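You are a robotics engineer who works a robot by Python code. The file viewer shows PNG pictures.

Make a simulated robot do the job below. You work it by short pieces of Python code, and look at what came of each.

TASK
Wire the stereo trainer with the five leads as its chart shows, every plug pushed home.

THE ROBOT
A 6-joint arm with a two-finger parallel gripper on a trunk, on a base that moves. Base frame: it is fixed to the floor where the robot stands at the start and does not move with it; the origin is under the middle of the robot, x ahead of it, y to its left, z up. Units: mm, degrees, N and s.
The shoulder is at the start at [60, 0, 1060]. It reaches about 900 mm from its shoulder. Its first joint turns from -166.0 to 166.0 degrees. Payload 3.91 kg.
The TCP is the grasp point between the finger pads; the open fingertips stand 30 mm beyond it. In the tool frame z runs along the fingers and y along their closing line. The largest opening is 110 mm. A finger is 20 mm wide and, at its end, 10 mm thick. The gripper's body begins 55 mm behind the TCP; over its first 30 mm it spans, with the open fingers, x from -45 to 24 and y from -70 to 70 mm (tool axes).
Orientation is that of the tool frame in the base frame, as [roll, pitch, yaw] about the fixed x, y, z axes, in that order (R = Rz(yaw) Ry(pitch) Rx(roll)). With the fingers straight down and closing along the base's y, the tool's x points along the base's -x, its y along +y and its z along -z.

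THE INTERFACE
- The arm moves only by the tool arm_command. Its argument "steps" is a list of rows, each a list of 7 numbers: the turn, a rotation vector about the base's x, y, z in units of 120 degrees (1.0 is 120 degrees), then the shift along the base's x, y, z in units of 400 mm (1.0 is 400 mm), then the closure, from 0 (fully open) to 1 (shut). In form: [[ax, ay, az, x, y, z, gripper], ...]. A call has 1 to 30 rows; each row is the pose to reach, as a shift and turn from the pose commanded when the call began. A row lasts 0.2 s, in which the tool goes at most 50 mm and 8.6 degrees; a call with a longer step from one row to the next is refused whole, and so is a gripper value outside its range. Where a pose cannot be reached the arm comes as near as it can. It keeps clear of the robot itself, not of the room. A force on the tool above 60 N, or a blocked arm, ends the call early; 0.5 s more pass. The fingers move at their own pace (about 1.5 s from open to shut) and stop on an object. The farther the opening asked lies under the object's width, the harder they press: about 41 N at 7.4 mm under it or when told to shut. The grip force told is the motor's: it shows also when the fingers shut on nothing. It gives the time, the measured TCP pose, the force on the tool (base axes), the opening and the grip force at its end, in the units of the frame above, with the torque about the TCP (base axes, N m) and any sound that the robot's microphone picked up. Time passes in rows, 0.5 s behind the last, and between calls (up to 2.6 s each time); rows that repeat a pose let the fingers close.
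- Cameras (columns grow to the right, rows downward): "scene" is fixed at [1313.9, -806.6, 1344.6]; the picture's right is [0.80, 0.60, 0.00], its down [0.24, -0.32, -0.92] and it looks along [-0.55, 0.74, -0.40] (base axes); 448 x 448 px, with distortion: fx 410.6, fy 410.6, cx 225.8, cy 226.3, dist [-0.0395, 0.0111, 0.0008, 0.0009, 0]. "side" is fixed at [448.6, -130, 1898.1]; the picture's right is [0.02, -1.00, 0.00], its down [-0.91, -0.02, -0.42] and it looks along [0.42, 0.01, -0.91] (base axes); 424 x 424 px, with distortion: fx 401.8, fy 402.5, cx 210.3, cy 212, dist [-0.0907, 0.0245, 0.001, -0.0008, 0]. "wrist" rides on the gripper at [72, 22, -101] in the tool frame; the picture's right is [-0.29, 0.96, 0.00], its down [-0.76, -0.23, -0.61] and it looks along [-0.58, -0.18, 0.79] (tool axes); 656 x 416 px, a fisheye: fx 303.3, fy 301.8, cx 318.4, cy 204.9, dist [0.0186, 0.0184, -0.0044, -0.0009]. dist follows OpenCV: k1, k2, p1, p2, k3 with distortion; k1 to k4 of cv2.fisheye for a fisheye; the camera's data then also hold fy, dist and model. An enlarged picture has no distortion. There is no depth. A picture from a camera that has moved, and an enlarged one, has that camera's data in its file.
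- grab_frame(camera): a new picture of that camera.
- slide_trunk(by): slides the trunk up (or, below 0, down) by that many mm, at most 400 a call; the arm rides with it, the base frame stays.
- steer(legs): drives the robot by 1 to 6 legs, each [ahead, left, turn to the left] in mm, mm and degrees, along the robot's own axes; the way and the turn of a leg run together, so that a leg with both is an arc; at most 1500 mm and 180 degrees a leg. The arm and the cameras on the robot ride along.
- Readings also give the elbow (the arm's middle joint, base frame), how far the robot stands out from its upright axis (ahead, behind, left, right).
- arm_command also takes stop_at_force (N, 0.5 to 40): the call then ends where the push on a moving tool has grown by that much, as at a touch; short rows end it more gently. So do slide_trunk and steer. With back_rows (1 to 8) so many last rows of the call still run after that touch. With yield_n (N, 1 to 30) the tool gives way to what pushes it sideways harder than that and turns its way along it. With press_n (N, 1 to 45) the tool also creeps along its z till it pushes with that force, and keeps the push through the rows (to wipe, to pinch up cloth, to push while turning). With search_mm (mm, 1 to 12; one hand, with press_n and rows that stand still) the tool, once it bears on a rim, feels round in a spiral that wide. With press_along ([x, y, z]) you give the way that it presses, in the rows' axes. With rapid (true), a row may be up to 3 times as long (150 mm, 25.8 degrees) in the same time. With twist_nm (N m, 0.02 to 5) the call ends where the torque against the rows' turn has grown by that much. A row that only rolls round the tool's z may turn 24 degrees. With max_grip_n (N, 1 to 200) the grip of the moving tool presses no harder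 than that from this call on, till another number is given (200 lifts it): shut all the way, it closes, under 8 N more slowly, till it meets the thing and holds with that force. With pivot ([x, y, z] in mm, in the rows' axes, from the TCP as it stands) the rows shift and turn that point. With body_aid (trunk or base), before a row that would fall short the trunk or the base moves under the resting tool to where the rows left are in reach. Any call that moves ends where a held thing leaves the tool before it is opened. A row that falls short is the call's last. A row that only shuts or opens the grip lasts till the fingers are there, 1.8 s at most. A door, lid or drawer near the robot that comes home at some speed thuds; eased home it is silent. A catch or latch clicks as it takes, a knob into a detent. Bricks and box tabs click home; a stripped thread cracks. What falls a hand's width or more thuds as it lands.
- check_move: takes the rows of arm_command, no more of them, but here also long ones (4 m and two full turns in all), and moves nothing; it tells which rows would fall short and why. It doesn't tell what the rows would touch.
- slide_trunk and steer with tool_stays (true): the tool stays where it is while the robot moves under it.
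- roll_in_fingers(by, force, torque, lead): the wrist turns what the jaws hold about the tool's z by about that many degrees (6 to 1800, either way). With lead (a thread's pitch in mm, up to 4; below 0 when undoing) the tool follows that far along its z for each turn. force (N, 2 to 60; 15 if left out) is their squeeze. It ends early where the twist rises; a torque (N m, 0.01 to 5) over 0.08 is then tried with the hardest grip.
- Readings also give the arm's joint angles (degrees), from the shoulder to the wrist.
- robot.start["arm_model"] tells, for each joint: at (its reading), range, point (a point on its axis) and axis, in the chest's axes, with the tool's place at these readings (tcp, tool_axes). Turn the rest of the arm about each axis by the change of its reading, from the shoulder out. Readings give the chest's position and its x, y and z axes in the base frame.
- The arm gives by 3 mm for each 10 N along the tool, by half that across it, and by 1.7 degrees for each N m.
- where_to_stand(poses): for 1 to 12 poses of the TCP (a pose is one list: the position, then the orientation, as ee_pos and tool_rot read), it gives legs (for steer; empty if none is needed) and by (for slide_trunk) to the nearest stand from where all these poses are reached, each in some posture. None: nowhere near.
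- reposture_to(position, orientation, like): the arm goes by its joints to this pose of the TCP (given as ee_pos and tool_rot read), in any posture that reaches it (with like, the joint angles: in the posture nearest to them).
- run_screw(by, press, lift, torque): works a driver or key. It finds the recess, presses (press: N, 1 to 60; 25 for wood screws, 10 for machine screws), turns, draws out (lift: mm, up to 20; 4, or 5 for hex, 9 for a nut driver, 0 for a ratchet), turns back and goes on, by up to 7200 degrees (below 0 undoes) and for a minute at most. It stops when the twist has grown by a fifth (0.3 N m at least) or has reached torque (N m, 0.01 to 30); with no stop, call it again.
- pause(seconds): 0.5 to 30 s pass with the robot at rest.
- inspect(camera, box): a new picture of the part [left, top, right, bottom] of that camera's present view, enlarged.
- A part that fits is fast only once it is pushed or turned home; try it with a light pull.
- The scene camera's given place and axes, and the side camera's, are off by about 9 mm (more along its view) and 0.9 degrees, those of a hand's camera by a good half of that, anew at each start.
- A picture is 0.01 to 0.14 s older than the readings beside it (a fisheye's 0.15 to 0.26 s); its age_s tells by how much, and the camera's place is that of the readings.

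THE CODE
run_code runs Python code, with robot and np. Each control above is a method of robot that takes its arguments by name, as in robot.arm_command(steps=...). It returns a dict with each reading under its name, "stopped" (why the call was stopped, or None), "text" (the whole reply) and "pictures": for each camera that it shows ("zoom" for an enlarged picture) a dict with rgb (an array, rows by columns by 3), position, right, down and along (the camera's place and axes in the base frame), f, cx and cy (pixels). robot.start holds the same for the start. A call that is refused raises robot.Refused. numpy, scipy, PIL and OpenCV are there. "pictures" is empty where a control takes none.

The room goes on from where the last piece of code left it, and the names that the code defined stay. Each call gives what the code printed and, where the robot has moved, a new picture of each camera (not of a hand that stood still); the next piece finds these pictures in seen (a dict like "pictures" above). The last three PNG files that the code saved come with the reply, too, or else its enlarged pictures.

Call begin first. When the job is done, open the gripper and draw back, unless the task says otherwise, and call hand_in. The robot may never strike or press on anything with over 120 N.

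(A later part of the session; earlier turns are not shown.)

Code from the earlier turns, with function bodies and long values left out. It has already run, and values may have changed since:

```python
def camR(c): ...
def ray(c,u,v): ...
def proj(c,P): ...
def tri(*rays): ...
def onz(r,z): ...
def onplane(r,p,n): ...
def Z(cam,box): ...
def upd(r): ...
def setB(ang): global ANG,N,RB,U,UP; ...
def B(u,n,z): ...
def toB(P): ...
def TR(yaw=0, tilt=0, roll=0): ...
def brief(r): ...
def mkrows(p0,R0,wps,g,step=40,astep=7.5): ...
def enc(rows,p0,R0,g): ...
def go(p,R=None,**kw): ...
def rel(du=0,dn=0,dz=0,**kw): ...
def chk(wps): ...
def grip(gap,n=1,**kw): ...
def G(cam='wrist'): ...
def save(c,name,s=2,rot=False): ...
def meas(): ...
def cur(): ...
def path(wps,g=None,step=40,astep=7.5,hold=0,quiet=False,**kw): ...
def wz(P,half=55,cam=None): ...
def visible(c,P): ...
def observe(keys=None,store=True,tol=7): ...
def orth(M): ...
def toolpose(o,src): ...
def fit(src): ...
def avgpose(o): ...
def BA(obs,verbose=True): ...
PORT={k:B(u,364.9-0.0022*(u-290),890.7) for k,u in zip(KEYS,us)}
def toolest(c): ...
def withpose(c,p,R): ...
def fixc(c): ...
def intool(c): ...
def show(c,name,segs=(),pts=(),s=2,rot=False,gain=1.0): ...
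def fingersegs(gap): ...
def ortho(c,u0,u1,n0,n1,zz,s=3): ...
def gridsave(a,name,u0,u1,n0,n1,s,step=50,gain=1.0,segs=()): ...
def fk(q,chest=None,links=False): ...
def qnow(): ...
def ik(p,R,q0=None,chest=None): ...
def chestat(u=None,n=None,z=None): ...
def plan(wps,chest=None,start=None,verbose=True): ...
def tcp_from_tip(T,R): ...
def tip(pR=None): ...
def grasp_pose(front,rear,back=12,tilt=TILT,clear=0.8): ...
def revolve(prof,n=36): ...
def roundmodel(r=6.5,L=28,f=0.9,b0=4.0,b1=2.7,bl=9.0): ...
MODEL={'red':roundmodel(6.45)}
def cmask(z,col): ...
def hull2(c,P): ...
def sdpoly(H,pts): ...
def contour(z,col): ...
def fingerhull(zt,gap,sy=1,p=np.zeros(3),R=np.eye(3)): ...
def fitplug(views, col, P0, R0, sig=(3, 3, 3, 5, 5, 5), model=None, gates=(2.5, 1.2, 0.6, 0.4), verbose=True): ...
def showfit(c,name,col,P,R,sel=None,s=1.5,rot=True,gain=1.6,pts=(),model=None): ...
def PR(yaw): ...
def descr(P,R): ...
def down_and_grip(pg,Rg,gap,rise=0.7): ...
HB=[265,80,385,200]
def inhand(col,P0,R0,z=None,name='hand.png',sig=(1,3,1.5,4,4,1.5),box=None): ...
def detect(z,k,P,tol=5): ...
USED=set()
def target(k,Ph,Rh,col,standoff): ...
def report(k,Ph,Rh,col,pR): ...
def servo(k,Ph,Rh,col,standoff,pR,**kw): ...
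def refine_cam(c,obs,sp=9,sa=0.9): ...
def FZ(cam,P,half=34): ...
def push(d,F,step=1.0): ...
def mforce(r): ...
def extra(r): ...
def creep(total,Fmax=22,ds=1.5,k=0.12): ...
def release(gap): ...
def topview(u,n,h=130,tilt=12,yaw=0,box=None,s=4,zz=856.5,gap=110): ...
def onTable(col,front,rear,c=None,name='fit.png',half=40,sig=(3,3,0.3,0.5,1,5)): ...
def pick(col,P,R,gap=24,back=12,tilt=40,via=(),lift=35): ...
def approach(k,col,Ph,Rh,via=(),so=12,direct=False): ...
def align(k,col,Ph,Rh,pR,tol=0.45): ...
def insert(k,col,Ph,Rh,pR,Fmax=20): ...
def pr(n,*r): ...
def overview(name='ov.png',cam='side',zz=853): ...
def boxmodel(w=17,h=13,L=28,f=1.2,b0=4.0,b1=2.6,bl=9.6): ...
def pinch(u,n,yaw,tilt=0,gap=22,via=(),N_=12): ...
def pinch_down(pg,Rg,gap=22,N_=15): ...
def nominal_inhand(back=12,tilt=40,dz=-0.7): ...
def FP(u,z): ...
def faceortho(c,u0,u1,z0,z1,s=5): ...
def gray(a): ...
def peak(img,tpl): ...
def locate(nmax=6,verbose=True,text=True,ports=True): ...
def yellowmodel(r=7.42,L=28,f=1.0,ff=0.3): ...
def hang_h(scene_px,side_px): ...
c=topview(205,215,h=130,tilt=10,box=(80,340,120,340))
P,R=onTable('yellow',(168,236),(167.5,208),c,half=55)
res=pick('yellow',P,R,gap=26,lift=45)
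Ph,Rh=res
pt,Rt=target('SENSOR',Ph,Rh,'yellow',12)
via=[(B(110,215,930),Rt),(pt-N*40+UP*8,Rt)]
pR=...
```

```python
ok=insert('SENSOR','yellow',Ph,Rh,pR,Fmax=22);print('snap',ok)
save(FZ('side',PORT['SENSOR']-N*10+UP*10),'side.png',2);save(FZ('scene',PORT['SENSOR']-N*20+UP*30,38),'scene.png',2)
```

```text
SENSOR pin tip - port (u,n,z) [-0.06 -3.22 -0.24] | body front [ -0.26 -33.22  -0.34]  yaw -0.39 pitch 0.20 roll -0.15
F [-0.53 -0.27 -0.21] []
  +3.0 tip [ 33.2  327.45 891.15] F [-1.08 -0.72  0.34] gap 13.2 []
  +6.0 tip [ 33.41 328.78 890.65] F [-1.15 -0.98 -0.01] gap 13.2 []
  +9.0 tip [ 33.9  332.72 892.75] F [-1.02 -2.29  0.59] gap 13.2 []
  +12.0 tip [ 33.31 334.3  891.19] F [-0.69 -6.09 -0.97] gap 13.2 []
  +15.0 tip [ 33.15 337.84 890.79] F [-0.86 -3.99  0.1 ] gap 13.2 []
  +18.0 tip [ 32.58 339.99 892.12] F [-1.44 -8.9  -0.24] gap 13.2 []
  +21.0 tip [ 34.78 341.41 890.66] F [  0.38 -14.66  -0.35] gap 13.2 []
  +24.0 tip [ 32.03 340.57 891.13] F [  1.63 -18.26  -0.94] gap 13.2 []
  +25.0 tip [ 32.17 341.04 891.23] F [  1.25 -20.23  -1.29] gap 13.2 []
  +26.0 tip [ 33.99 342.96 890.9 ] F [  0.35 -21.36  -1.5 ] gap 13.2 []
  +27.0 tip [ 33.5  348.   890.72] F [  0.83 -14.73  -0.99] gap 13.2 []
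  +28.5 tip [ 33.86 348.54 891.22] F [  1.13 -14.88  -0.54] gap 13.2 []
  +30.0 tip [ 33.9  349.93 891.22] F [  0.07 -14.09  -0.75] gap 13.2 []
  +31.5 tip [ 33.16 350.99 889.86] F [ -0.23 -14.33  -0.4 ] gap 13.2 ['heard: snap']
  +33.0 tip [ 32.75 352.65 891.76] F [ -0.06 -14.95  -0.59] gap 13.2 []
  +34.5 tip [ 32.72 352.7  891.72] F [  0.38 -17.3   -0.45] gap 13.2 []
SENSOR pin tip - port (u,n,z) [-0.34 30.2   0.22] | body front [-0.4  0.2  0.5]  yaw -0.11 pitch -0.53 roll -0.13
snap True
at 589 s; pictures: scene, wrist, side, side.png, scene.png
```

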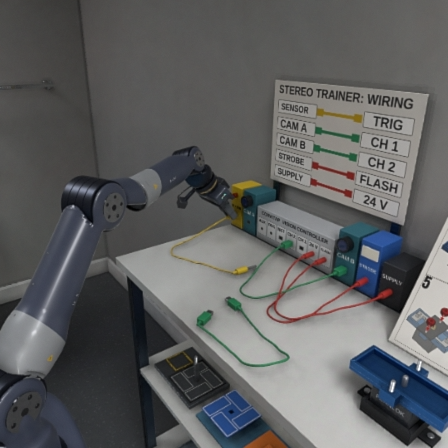

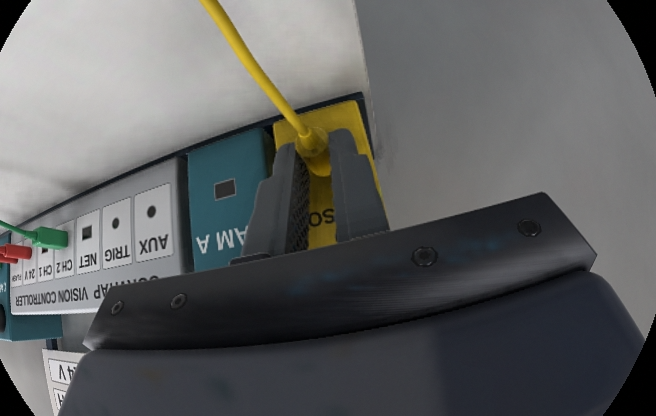

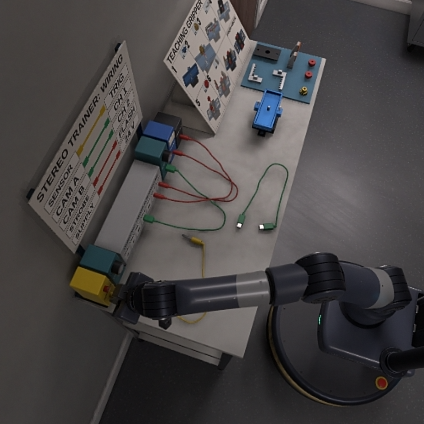

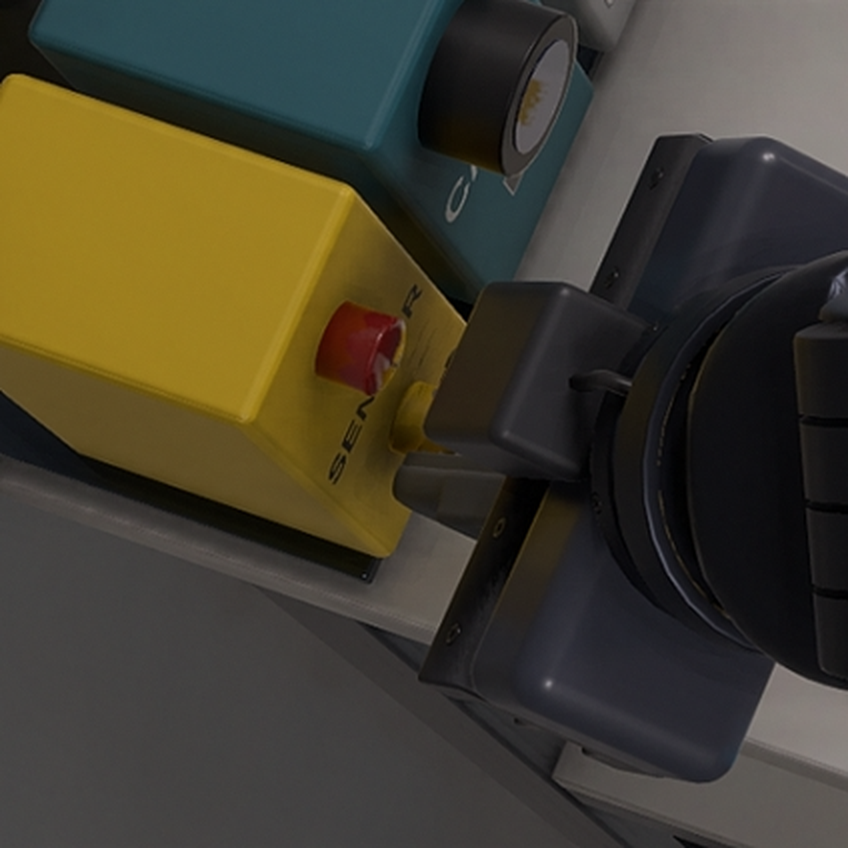

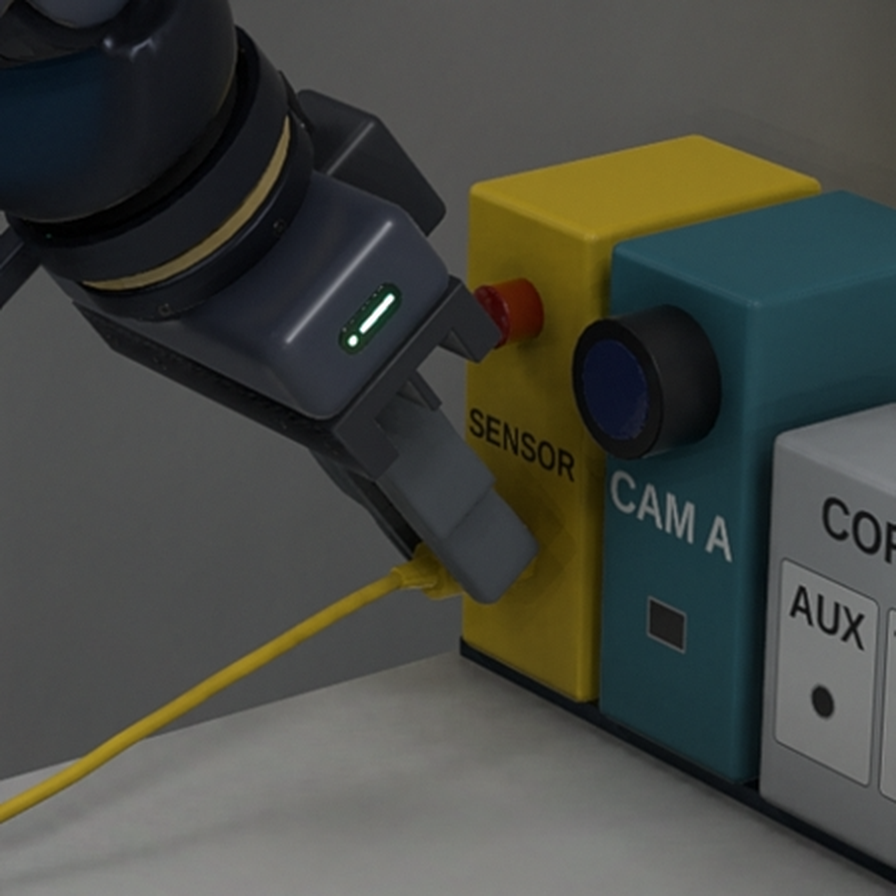

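```python
F=creep(3,Fmax=24,ds=1.0)
pR=locate(4,verbose=False);report('SENSOR',Ph,Rh,'yellow',pR)
release(23);USED.add('SENSOR')
go(B(120,250,985),TR(0,30),quiet=True)
c=topview(225,210,h=130,tilt=10,box=(100,340,110,330))
```

```text
+0.8 tip [ 32.79 352.67 891.73] F [  1.96 -19.1   -1.42] T [-0.28 -0.01  0.04] gap 13.2 []
  +1.6 tip [ 32.84 352.72 891.8 ] F [  1.89 -22.55  -2.04] T [-0.4  -0.06  0.02] gap 13.2 []
  +2.4 tip [ 32.81 352.78 891.76] F [  1.7 -24.4  -1.7] T [-0.47 -0.07  0.04] gap 13.2 []
SENSOR pin tip - port (u,n,z) [-0.4  30.11 -0.14] | body front [-0.49  0.12  0.41]  yaw -0.17 pitch -1.04 roll -0.25
  unload [-0.75 -7.83  0.07]
  unload [-3.06  0.05  0.41]
  unload [-1.   -1.01  0.45]
t 596.0 tcpB [ 33.7  334.35 913.  ] rpy [-179.6, 38.8, -107.7] F_B [-0.21  0.35 -0.1 ] T_B [ 0.05 -0.03  0.03] gap 23.4 gf 0.1 J [-26.8, 50.1, 0.0, 34.9, -19.5, 61.0, 31.5] stopped: None
   >> mean force: [0.22, -0.45, 0.1]
t 598.6 tcpB [ 32.4  303.88 959.  ] rpy [-179.6, 38.8, -107.7] F_B [-0.59  0.55 -0.2 ] T_B [ 0.   -0.01  0.05] gap 23.4 gf 0.1 J [-28.1, 44.4, 0.0, 37.1, -19.7, 64.7, 31.6] stopped: None
worst 0.0 min|pitch| 81 limit margin 23
at 601 s; pictures: scene, wrist, side, o.png
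```

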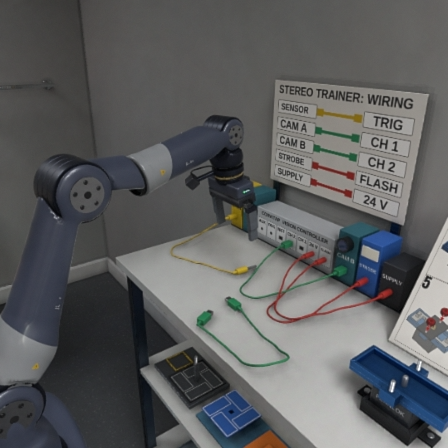

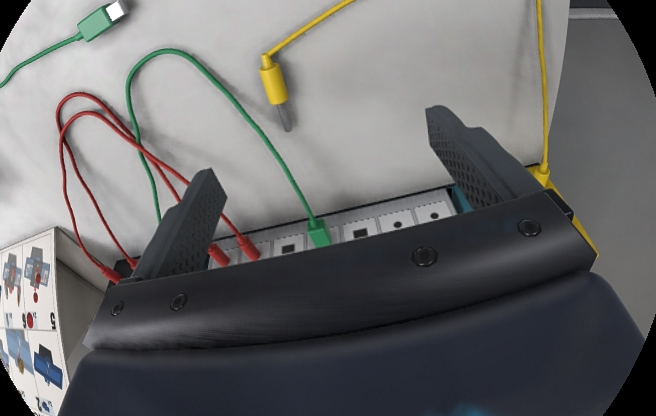

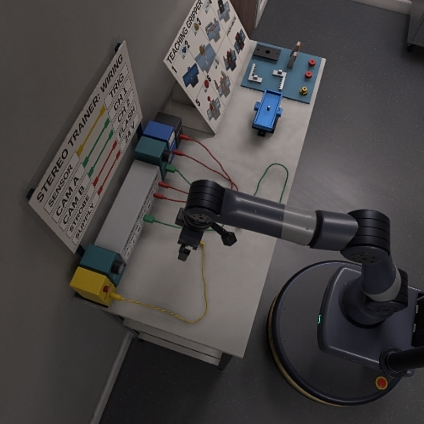

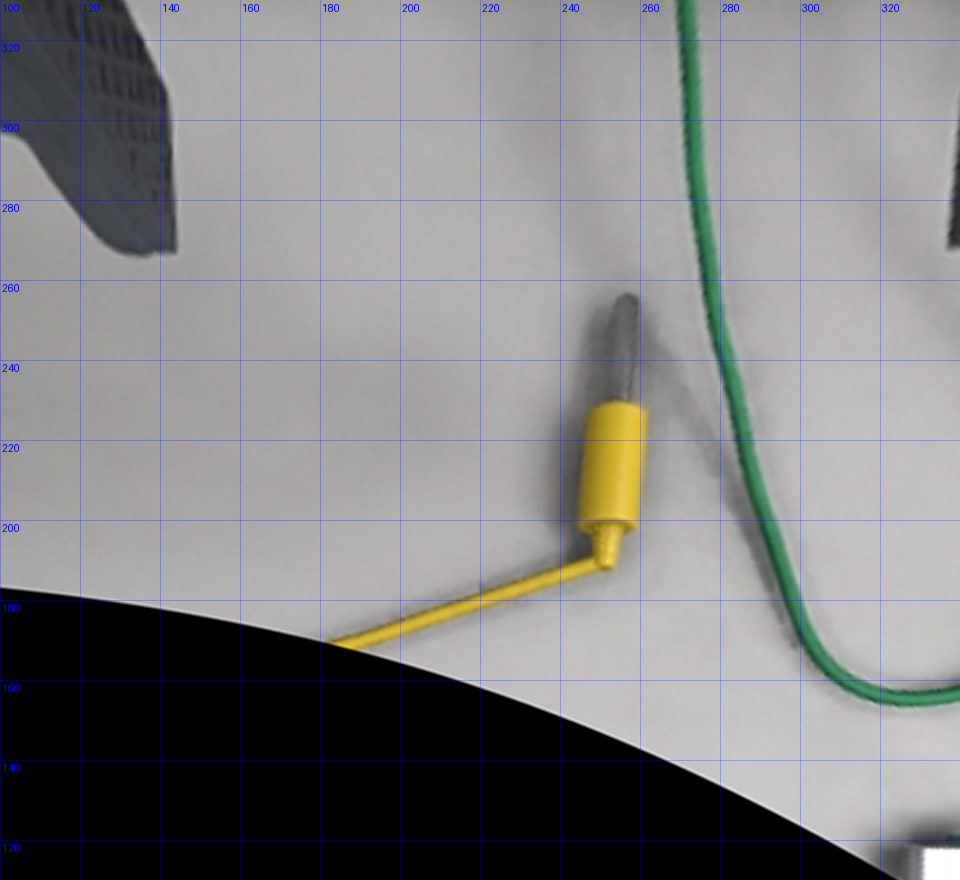

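```python
P,R=onTable('yellow',(254,226),(251.5,198),c,half=55)
res=pick('yellow',P,R,gap=24,lift=45)
pR=None
if res:
    Ph,Rh=res
    pt,Rt=target('TRIG',Ph,Rh,'yellow',12)
    via=[(B(200,215,930),Rt),(pt-N*40+UP*8,Rt)]
    pR=approach('TRIG','yellow',Ph,Rh,via=via)
if pR: pR=align('TRIG','yellow',Ph,Rh,pR,tol=0.5)
if pR:
    showfit(withpose(Z('wrist',HB),*pR),'hand2.png','yellow',pR[0]+pR[1]@Ph,pR[1]@Rh,gain=1.8,pts=[PORT['TRIG']])
    showfit(FZ('scene',PORT['TRIG']-N*20),'scene.png','yellow',pR[0]+pR[1]@Ph,pR[1]@Rh,s=2.2,rot=False,pts=[PORT[k] for k in('TRIG','NET')])
```

```text
fit n [393] rms [0.06] x [-0.59 -0.58  1.59  0.21  0.01  0.1 ]
front [253.36 225.48 859.09] yaw -5.01 pitch 0.21 roll 0.01
  q [ -9.  15.  82. -12.  44.  20.] err 0.0
  q [ -9.  17.  88. -15.  37.  22.] err 0.0
  q [ -9.  19.  90. -16.  33.  24.] err 0.0
worst 0.0 min|pitch| 33 limit margin 47
fit n [447] rms [0.05] x [-0.49 -2.45  0.1   0.32 -0.05 -0.03]
front [252.66 223.08 857.6 ] yaw -5.04 pitch 0.32 roll -0.05
t 606.3 tcpB [250.74 192.37 879.  ] rpy [-179.9, 40.3, -112.3] F_B [-0.67  1.47  2.4 ] T_B [ 0.04  0.02 -0.01] gap 23.5 gf 0.7 J [-9.0, 18.3, 0.0, 90.4, -16.5, 33.0, 24.7] stopped: stopped in row 8: the force on the tool changed by as much as was asked; the commanded pose now lies on the row's line, as far along as the tool got
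   >> stopped in row 8: the force on the tool changed by as much as was asked; the commanded pose now lies on the row's line, as far along as the tool got
low corner [251.82 204.09 849.65]
t 607.8 tcpB [250.51 191.77 880.1 ] rpy [-179.8, 39.9, -112.2] F_B [-0.45 -0.56  0.4 ] T_B [-0.01  0.03  0.  ] gap 13.2 gf 40.6 J [-9.1, 18.4, 0.0, 90.2, -16.6, 33.3, 24.6] stopped: None
   >> mean force: [0.07, -0.1, 0.17]
t 609.1 tcpB [251.46 193.74 924.8 ] rpy [-179.8, 39.9, -112.2] F_B [-0.25  0.13 -0.3 ] T_B [-0.01  0.04  0.  ] gap 13.2 gf 41.4 J [-9.0, 16.0, 0.0, 85.1, -13.9, 40.6, 21.3] stopped: None
   >> mean force: [0.28, 0.34, 0.33]
fit n [226] rms [0.14] x [ 0.29  0.07  0.9   0.59  2.24 -0.92]
  q [-13.  20.  79. -12.  43.  18.] err 0.0
  q [-14.  27.  72. -12.  44.  19.] err 0.0
  q [-13.  31.  67. -11.  44.  18.] err 0.0
  q [-13.  33.  64. -11.  45.  17.] err 0.0
worst 0.0 min|pitch| 43 limit margin 62
t 611.6 tcpB [186.19 293.34 913.  ] rpy [-179.9, 39.1, -106.2] F_B [ 0.54 -0.04  0.2 ] T_B [0.01 0.01 0.01] gap 13.2 gf 41.1 J [-12.9, 33.1, 0.0, 63.2, -10.5, 45.5, 16.5] stopped: None
   >> mean force: [0.36, 0.37, -0.12]
locate ['AUX', 'CAMA', 'CH1', '24V.t', 'SENSOR.t'] rms(sigma) 0.3 corr [ 0.41 -0.12  0.73] [ 0.11  0.02 -0.1 ]
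TRIG pin tip - port (u,n,z) [ -0.15 -10.73   0.14] | body front [ -0.17 -40.73   0.22]  yaw -0.03 pitch -0.14 roll 2.19
TRIG pin tip - port (u,n,z) [-0.43 -3.35 -0.25] | body front [ -0.45 -33.35  -0.2 ]  yaw -0.04 pitch -0.11 roll 2.17
at 613 s; pictures: scene, wrist, side, hand.png, hand2.png, scene.png
```

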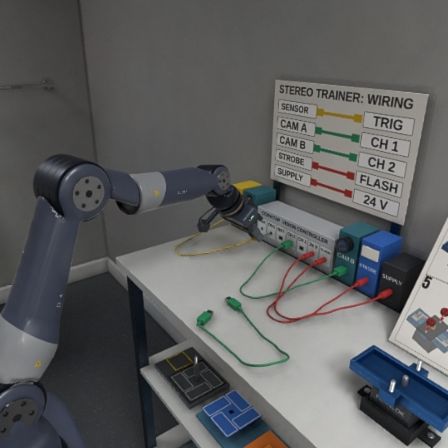

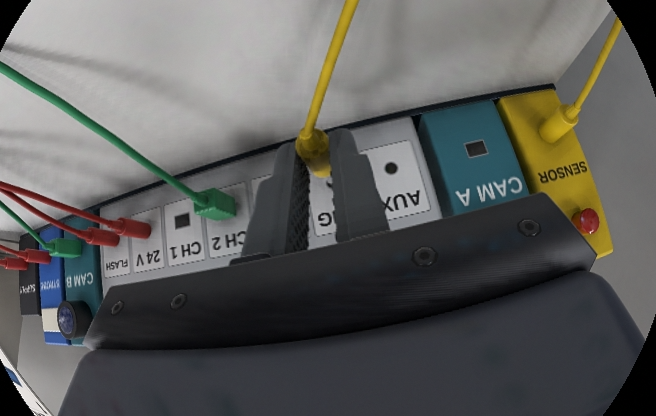

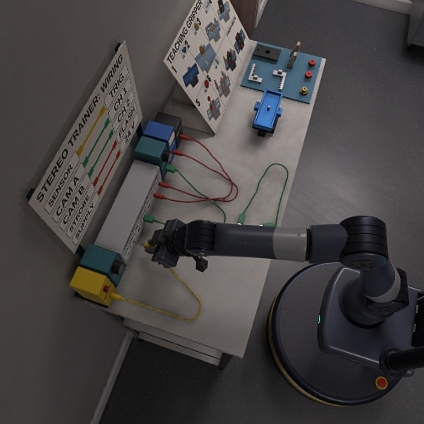

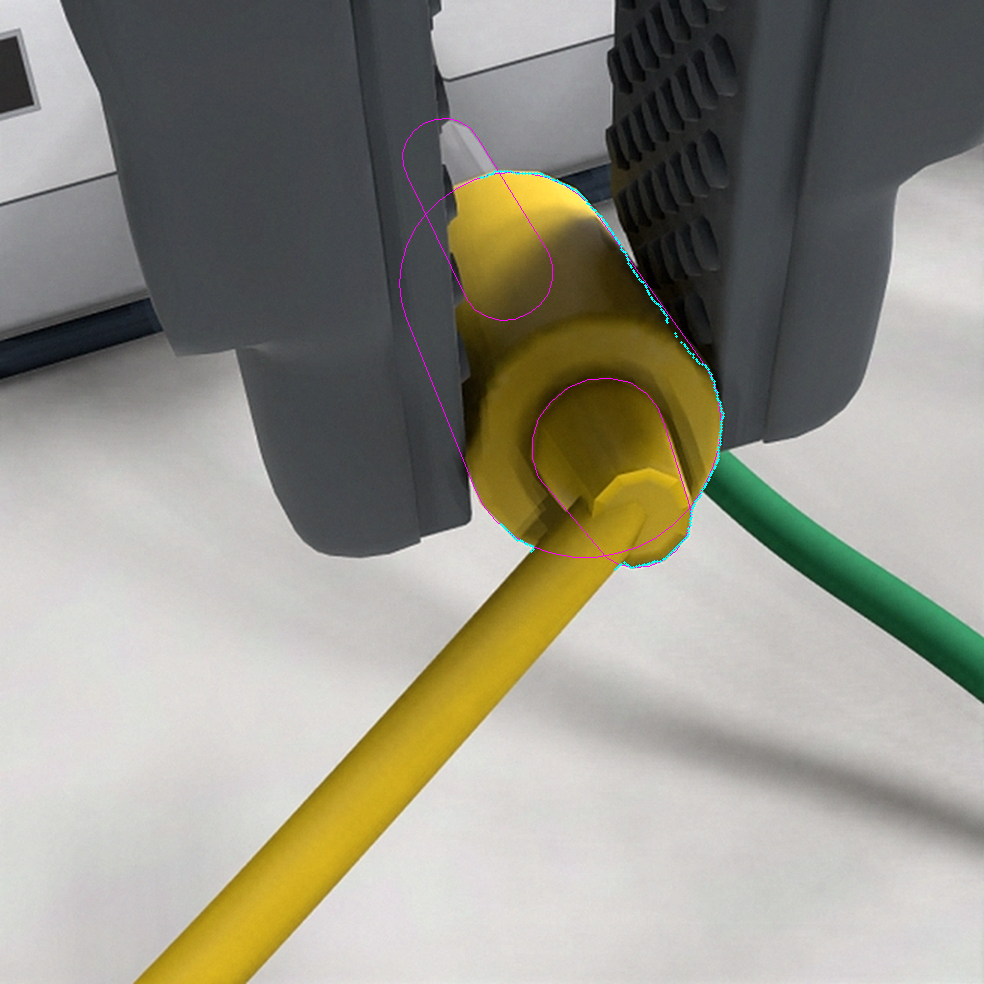

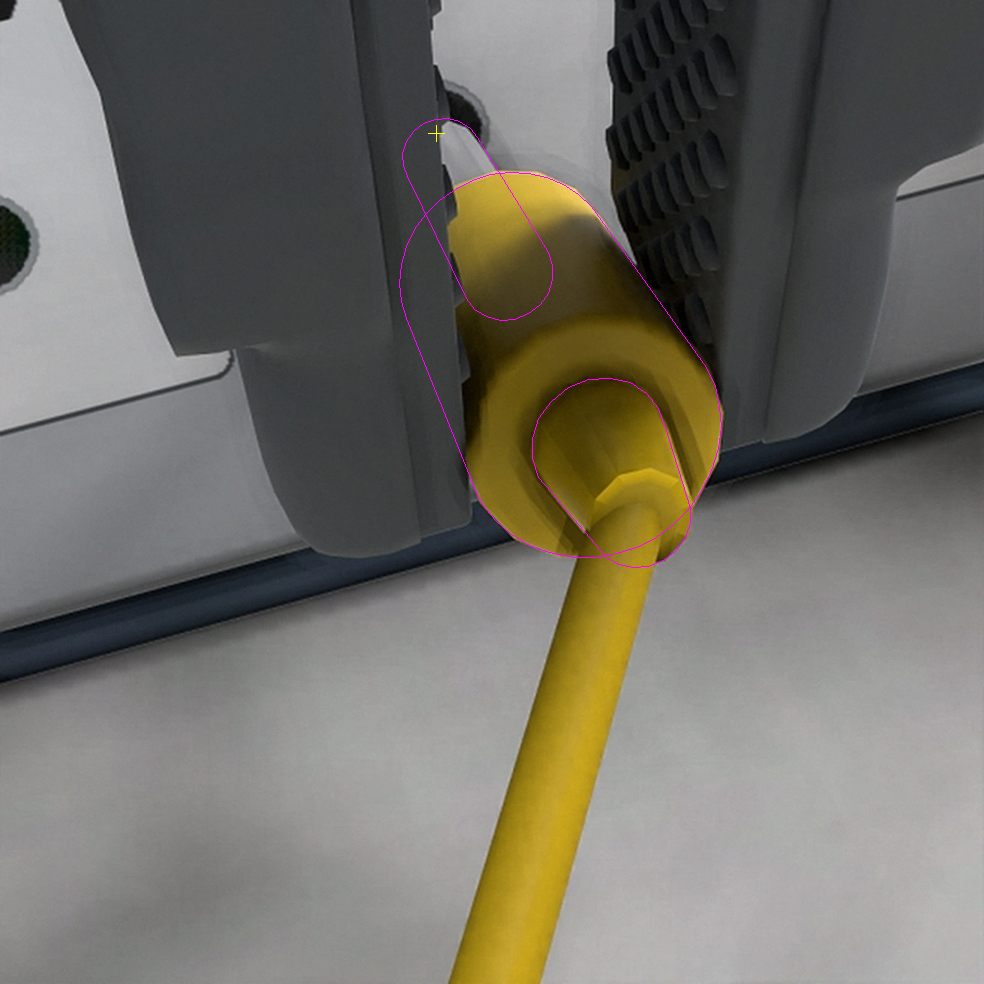

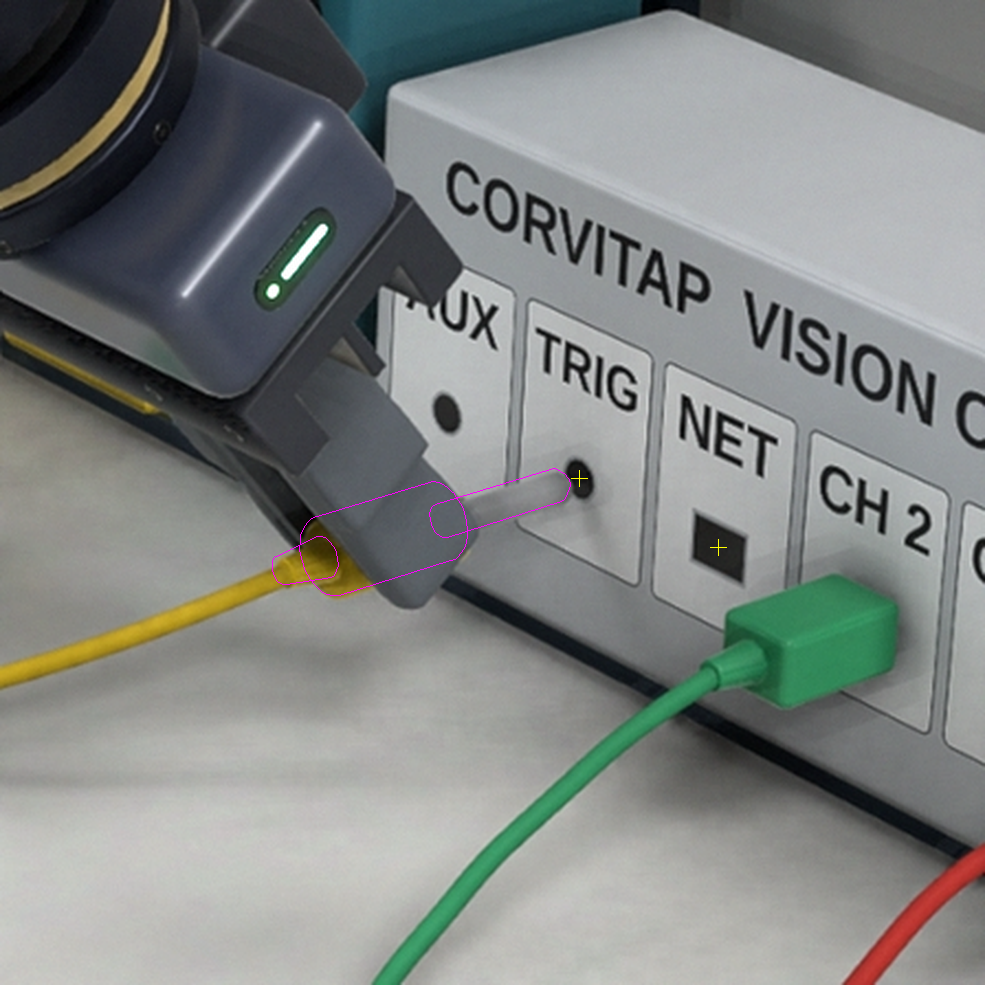

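```python
ok=insert('TRIG','yellow',Ph,Rh,pR,Fmax=27);print('snap',ok)
if ok:
    F=creep(4,Fmax=23,ds=1.0)
    pR=locate(4,verbose=False);report('TRIG',Ph,Rh,'yellow',pR)
save(FZ('side',PORT['TRIG']-N*10),'side.png',2)
```

```text
TRIG pin tip - port (u,n,z) [-0.43 -3.35 -0.25] | body front [ -0.45 -33.35  -0.2 ]  yaw -0.04 pitch -0.11 roll 2.17
F [ 0.07 -0.27  0.53] []
  +3.0 tip [184.39 329.49 889.62] F [ 0.07 -0.26  0.06] gap 13.2 []
  +6.0 tip [185.87 332.65 889.98] F [-0.07 -0.43  1.27] gap 13.2 []
  +9.0 tip [186.31 333.26 889.85] F [-0.33 -3.01 -0.2 ] gap 13.2 []
  +12.0 tip [186.64 336.93 888.65] F [-0.32 -2.87  0.06] gap 13.2 []
  +15.0 tip [187.13 338.53 890.05] F [ 0.65 -4.45  0.01] gap 13.2 []
  +18.0 tip [185.19 339.86 889.92] F [ 0.2  -7.71  0.5 ] gap 13.2 []
  +21.0 tip [185.61 341.87 889.82] F [ -0.14 -12.35   1.14] gap 13.2 []
  +24.0 tip [186.82 345.35 890.09] F [ -0.45 -11.09  -0.39] gap 13.2 []
  +25.5 tip [186.13 347.33 890.49] F [  1.08 -11.16  -0.24] gap 13.2 []
  +27.0 tip [186.97 347.15 890.19] F [  0.94 -10.65  -0.25] gap 13.2 []
  +28.5 tip [186.16 349.42 890.19] F [  0.58 -11.1   -0.25] gap 13.2 []
  +30.0 tip [185.64 352.08 889.69] F [  1.29 -10.86  -0.53] gap 13.2 ['heard: snap']
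  +31.5 tip [185.58 352.48 889.65] F [  0.28 -14.18  -0.52] gap 13.2 []
  +33.0 tip [185.7  352.47 889.72] F [ -0.52 -16.12  -0.25] gap 13.2 []
  +34.5 tip [185.66 352.37 889.79] F [  0.93 -21.19  -0.87] gap 13.2 []
TRIG pin tip - port (u,n,z) [ 0.1  29.57  0.05] | body front [ 0.04 -0.42  0.68]  yaw -0.11 pitch -1.19 roll 2.06
snap True
  +0.8 tip [186.82 352.61 890.69] F [  0.48 -23.63  -1.35] T [-0.34 -0.02 -0.05] gap 13.2 []
TRIG pin tip - port (u,n,z) [ 0.09 29.6  -0.  ] | body front [ 0.02 -0.39  0.66]  yaw -0.14 pitch -1.28 roll 2.02
at 636 s; pictures: scene, wrist, side, side.png
```

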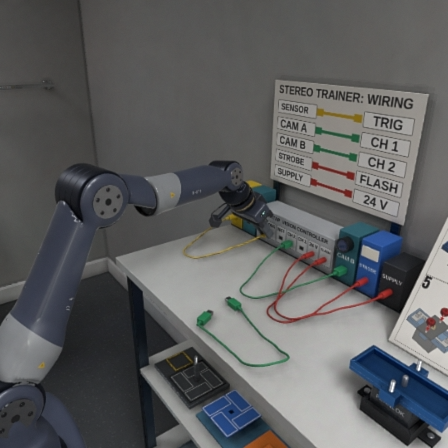

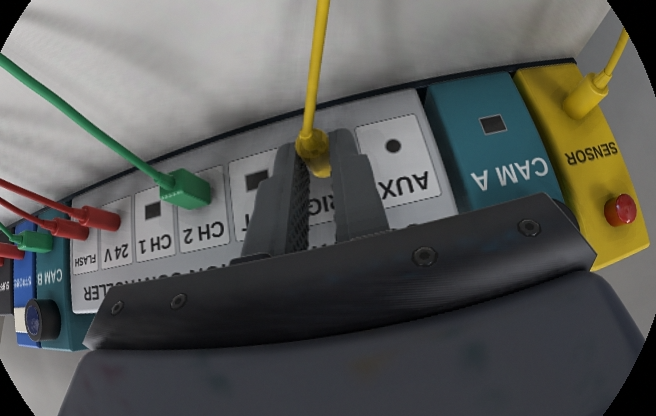

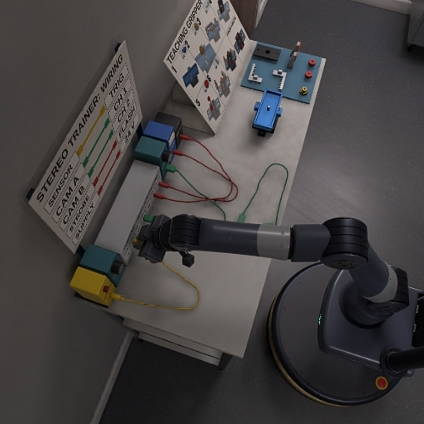

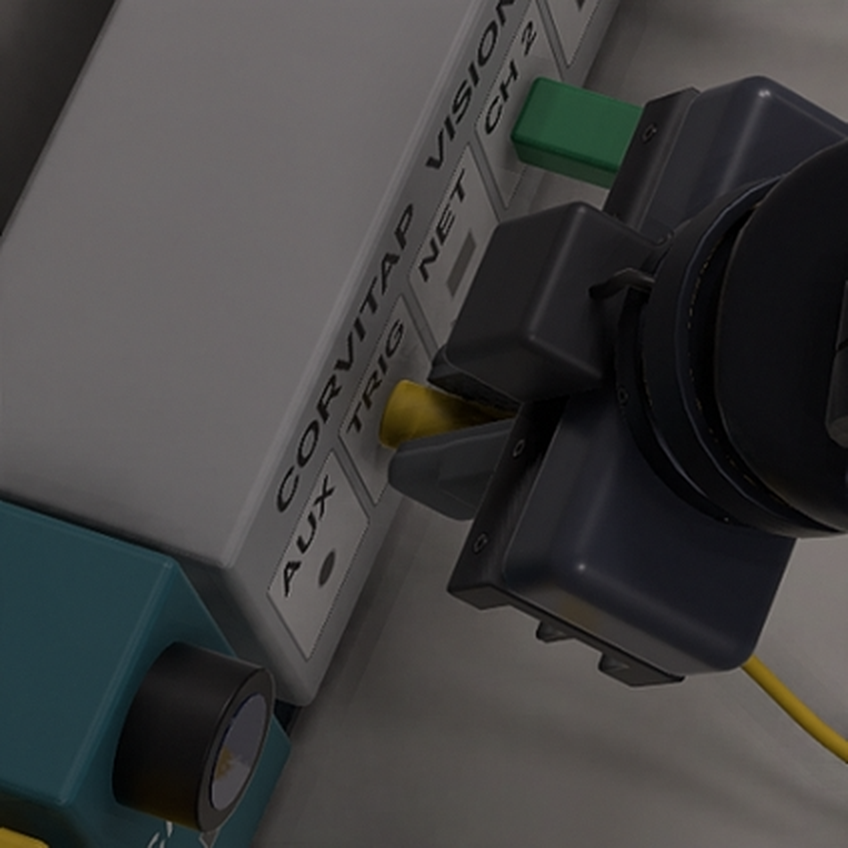

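```python
release(23);USED.add('TRIG')
go(B(280,160,990),TR(0,25),quiet=True)
c=topview(365,55,h=130,tilt=8,yaw=10,box=(280,480,-20,170))
```

```text
unload [-1.1  -7.11 -0.16]
  unload [-0.59 -1.01  0.  ]
t 639.2 tcpB [185.82 333.55 913.8 ] rpy [-179.9, 39.1, -106.2] F_B [ 0.88 -0.46  0.5 ] T_B [-0.01  0.04 -0.02] gap 22.9 gf 0.1 J [-11.9, 39.7, 0.0, 52.7, -9.0, 49.3, 14.2] stopped: None
   >> mean force: [-0.42, -0.2, -0.33]
t 641.9 tcpB [185.79 305.05 959.5 ] rpy [-179.9, 39.1, -106.2] F_B [-0.95  0.02  0.4 ] T_B [0.03 0.02 0.02] gap 22.9 gf 0.1 J [-12.6, 34.0, 0.0, 54.0, -9.0, 53.7, 14.2] stopped: None
worst 0.0 min|pitch| 79 limit margin 27
at 646 s; pictures: scene, wrist, side, o.png
```

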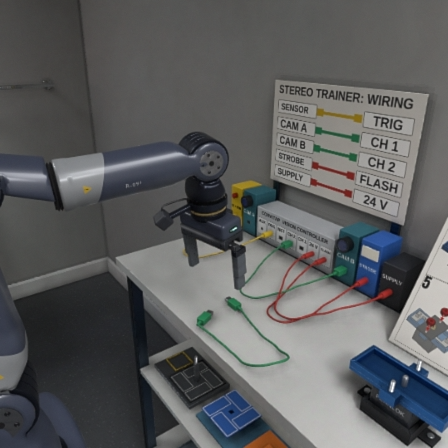

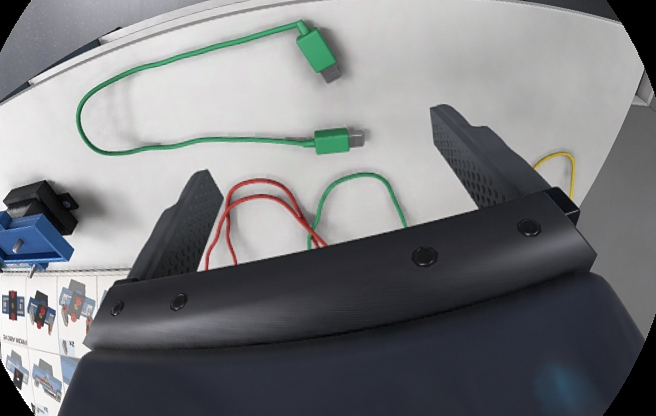

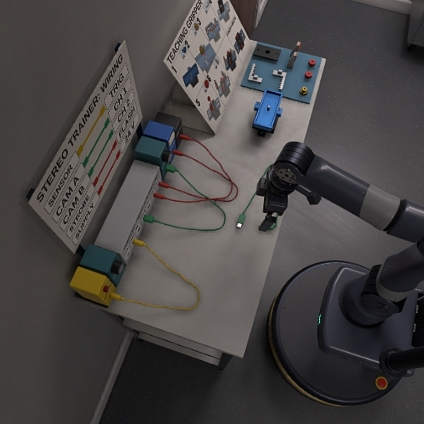

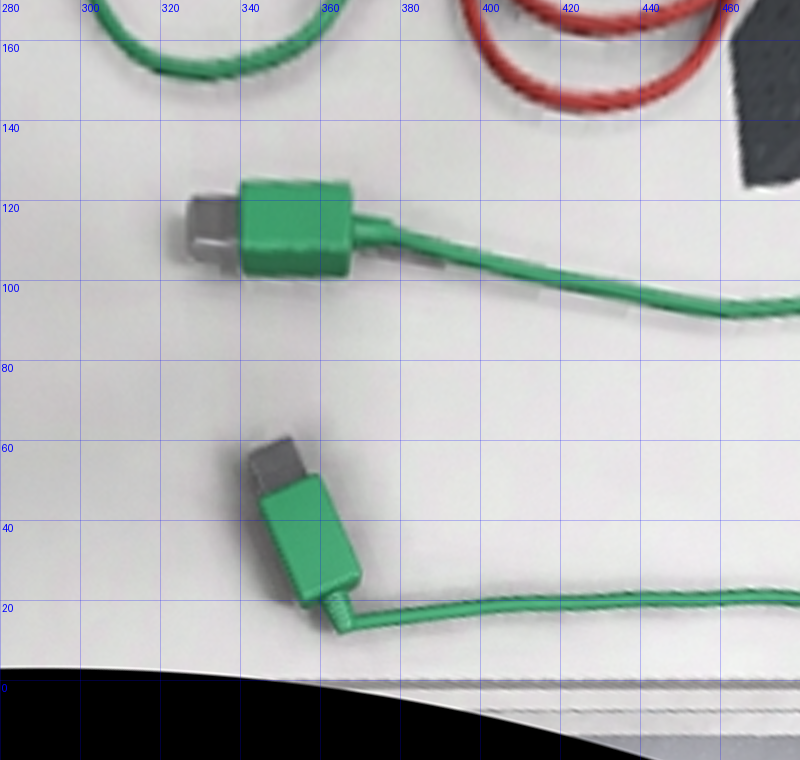

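```python
P,R=onTable('green',(351.5,47),(362,22),c,half=50,sig=(3,3,0.3,0.5,3,5))
res=pick('green',P,R,gap=27,lift=50)
if res:
    Ph,Rh=res
    pt,Rt=target('CH1',Ph,Rh,'green',12)
    wp=[(B(355,60,975),TR(15,40)),(B(330,160,985),TR(5,40))]
    if plan(wp): path(wp,step=10,astep=4,hold=2)
    save(Z('scene',[180,230,330,380]),'scene.png',2)
```

```text
fit n [487] rms [0.06] x [ 0.3   0.66 -1.09  0.37  0.36  0.73]
front [351.52  47.73 855.75] yaw 23.51 pitch 0.37 roll 0.36
  q [ 27.  -7. 104.  35.  61. -62.] err 0.0
  q [ 27.  -5. 110.  38.  53. -69.] err 0.0
  q [ 27.  -3. 113.  41.  50. -72.] err 0.0
worst 0.0 min|pitch| 50 limit margin 39
fit n [493] rms [0.05] x [-0.29 -0.38  0.61  0.32 -0.03 -0.06]
front [351.41  47.26 857.46] yaw 23.45 pitch 0.32 roll -0.03
t 650.9 tcpB [363.14  18.11 880.3 ] rpy [179.9, 39.7, -84.1] F_B [-0.64  1.06  1.  ] T_B [-0.02 -0.04  0.02] gap 26.7 gf 0.3 J [26.9, -3.0, 0.0, 113.0, 40.1, 49.9, -71.5] stopped: stopped in row 8: the force on the tool changed by as much as was asked; the commanded pose now lies on the row's line, as far along as the tool got
   >> stopped in row 8: the force on the tool changed by as much as was asked; the commanded pose now lies on the row's line, as far along as the tool got
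low corner [358.58  28.63 850.83]
t 652.5 tcpB [362.59  18.88 880.  ] rpy [179.9, 39.7, -84.1] F_B [ 0.81  0.77 -0.3 ] T_B [ 0.02  0.02 -0.01] gap 15.9 gf 41.1 J [26.8, -3.1, 0.0, 112.9, 40.0, 49.9, -71.2] stopped: None
   >> mean force: [-0.11, 0.11, 0.12]
t 654.0 tcpB [363.69  18.38 930.3 ] rpy [179.9, 39.7, -84.1] F_B [-0.57 -0.18 -0.3 ] T_B [ 0.02  0.01 -0.02] gap 15.9 gf 41.6 J [26.8, -6.3, 0.0, 106.5, 35.7, 57.5, -63.9] stopped: None
   >> mean force: [-0.09, -0.03, -0.16]
fit n [223] rms [0.09] x [-0.   -0.77  0.28  0.95 -0.43  0.16]
  q [ 19.  -4.  97.  26.  55. -43.] err 0.0
  q [  7.   9.  83.  10.  49. -16.] err 0.0
worst 0.0 min|pitch| 49 limit margin 55
t 658.1 tcpB [330.87 161.08 984.  ] rpy [179.9, 40.1, -102.0] F_B [-0.55 -0.59  0.1 ] T_B [0.04 0.02 0.01] gap 15.9 gf 40.8 J [6.8, 8.9, 0.0, 83.0, 10.6, 49.2, -16.4] stopped: None
   >> mean force: [0.02, -0.06, -0.23]
at 658 s; pictures: scene, wrist, side, pre.png, hand.png, scene.png
```

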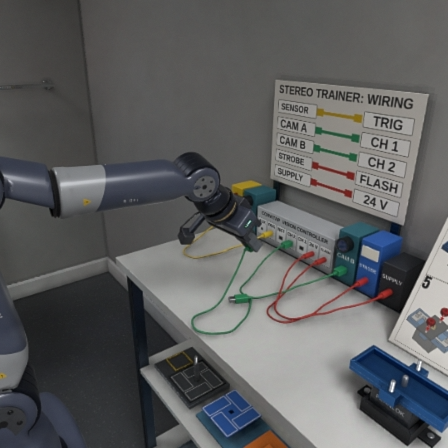

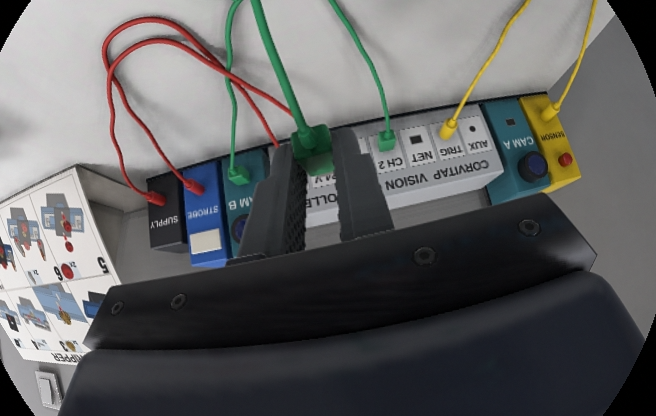

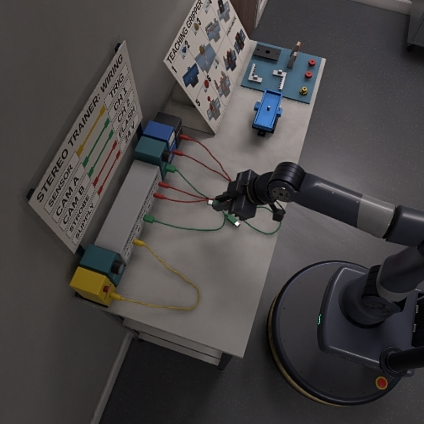

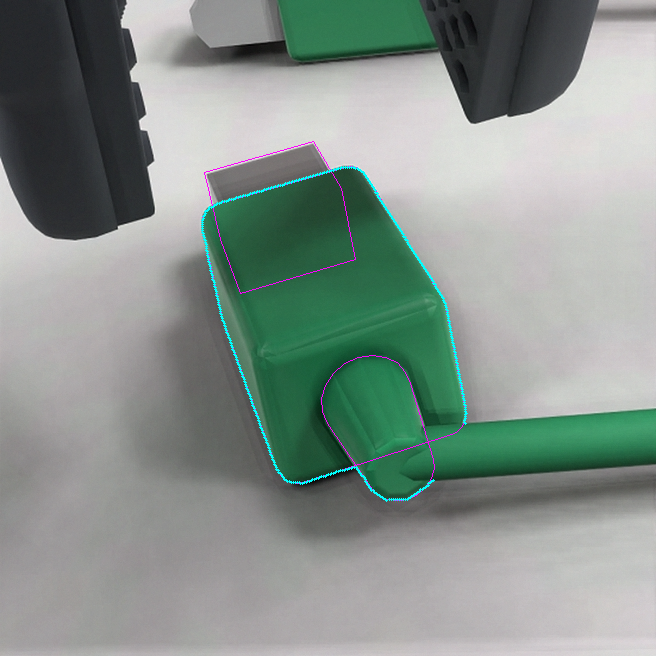

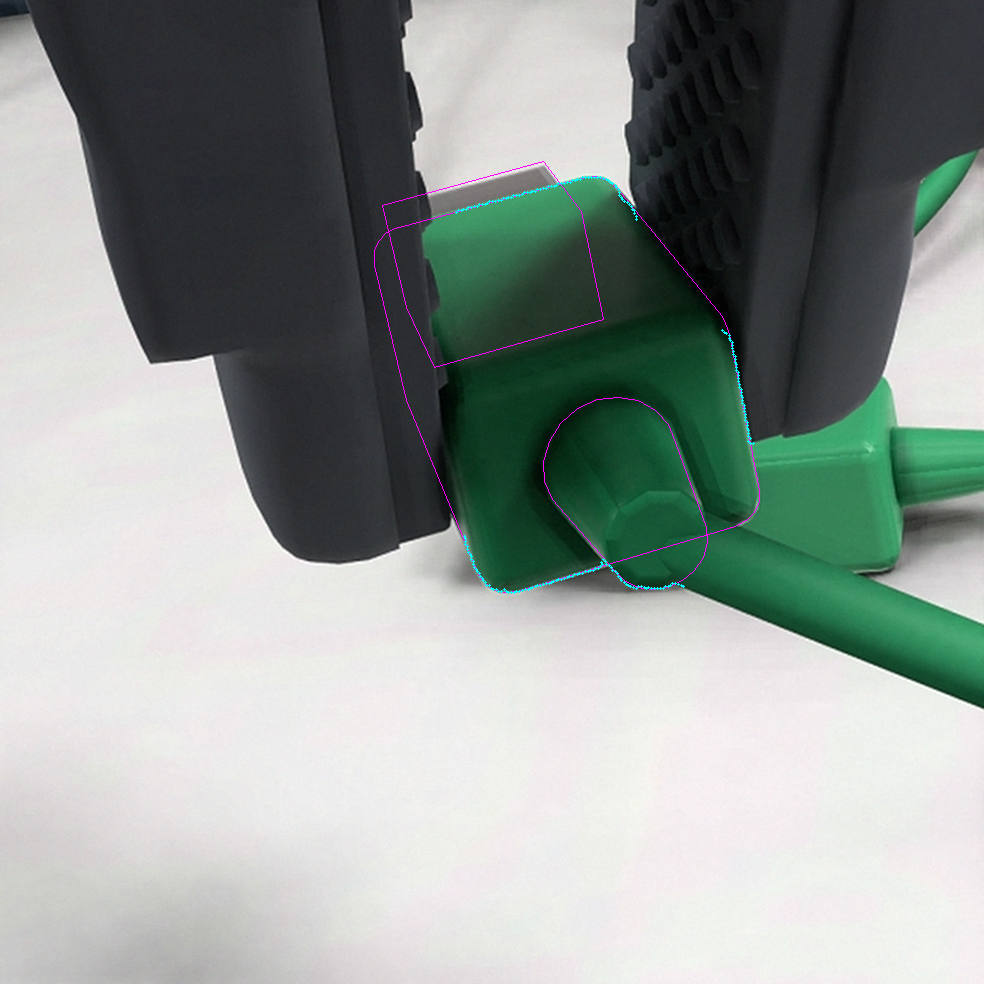

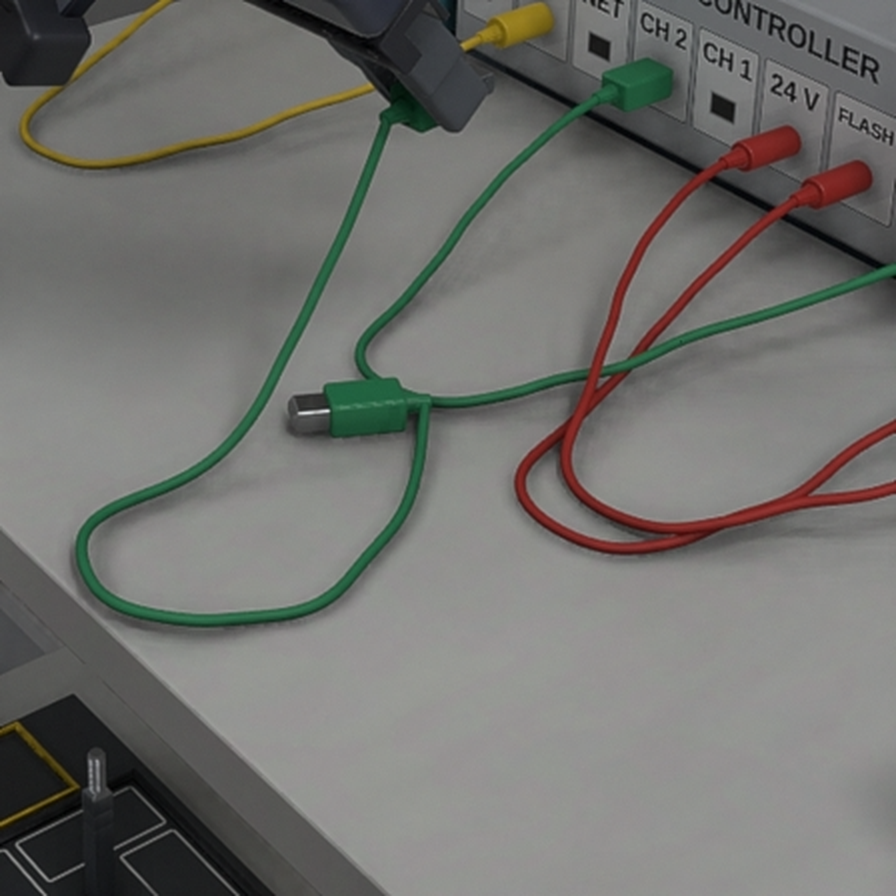

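```python
pt,Rt=target('CAMA',Ph,Rh,'green',12)
wp=[(B(240,150,965),Rt),(B(150,170,965),Rt)]
if plan(wp):
    path(wp,step=10,astep=4,hold=2)
    save(Z('scene',[140,210,310,380]),'a.png',2)
    path([(B(98,235,955),Rt)],step=10,hold=2)
    save(Z('scene',[140,200,310,370]),'b.png',2)
```

```text
q [-10.   8.  87.  -8.  47.  13.] err 0.0
  q [-22.  15.  79. -17.  50.  29.] err 0.0
worst 0.0 min|pitch| 47 limit margin 65
t 663.7 tcpB [149.27 171.45 963.9 ] rpy [179.7, 39.4, -107.4] F_B [ 0.44 -0.07  0.1 ] T_B [0. 0. 0.] gap 15.9 gf 41.4 J [-22.0, 15.1, 0.0, 79.0, -17.7, 49.9, 28.9] stopped: None
   >> mean force: [-0.27, 0.45, -0.51]
t 666.7 tcpB [ 98.18 236.28 955.  ] rpy [179.7, 39.4, -107.4] F_B [ 0.53 -0.36 -0.6 ] T_B [0.01 0.01 0.02] gap 15.9 gf 40.3 J [-24.9, 27.9, 0.0, 63.8, -19.1, 53.1, 31.4] stopped: None
   >> mean force: [0.18, -0.14, -0.12]
at 667 s; pictures: scene, wrist, side, a.png, b.png
```

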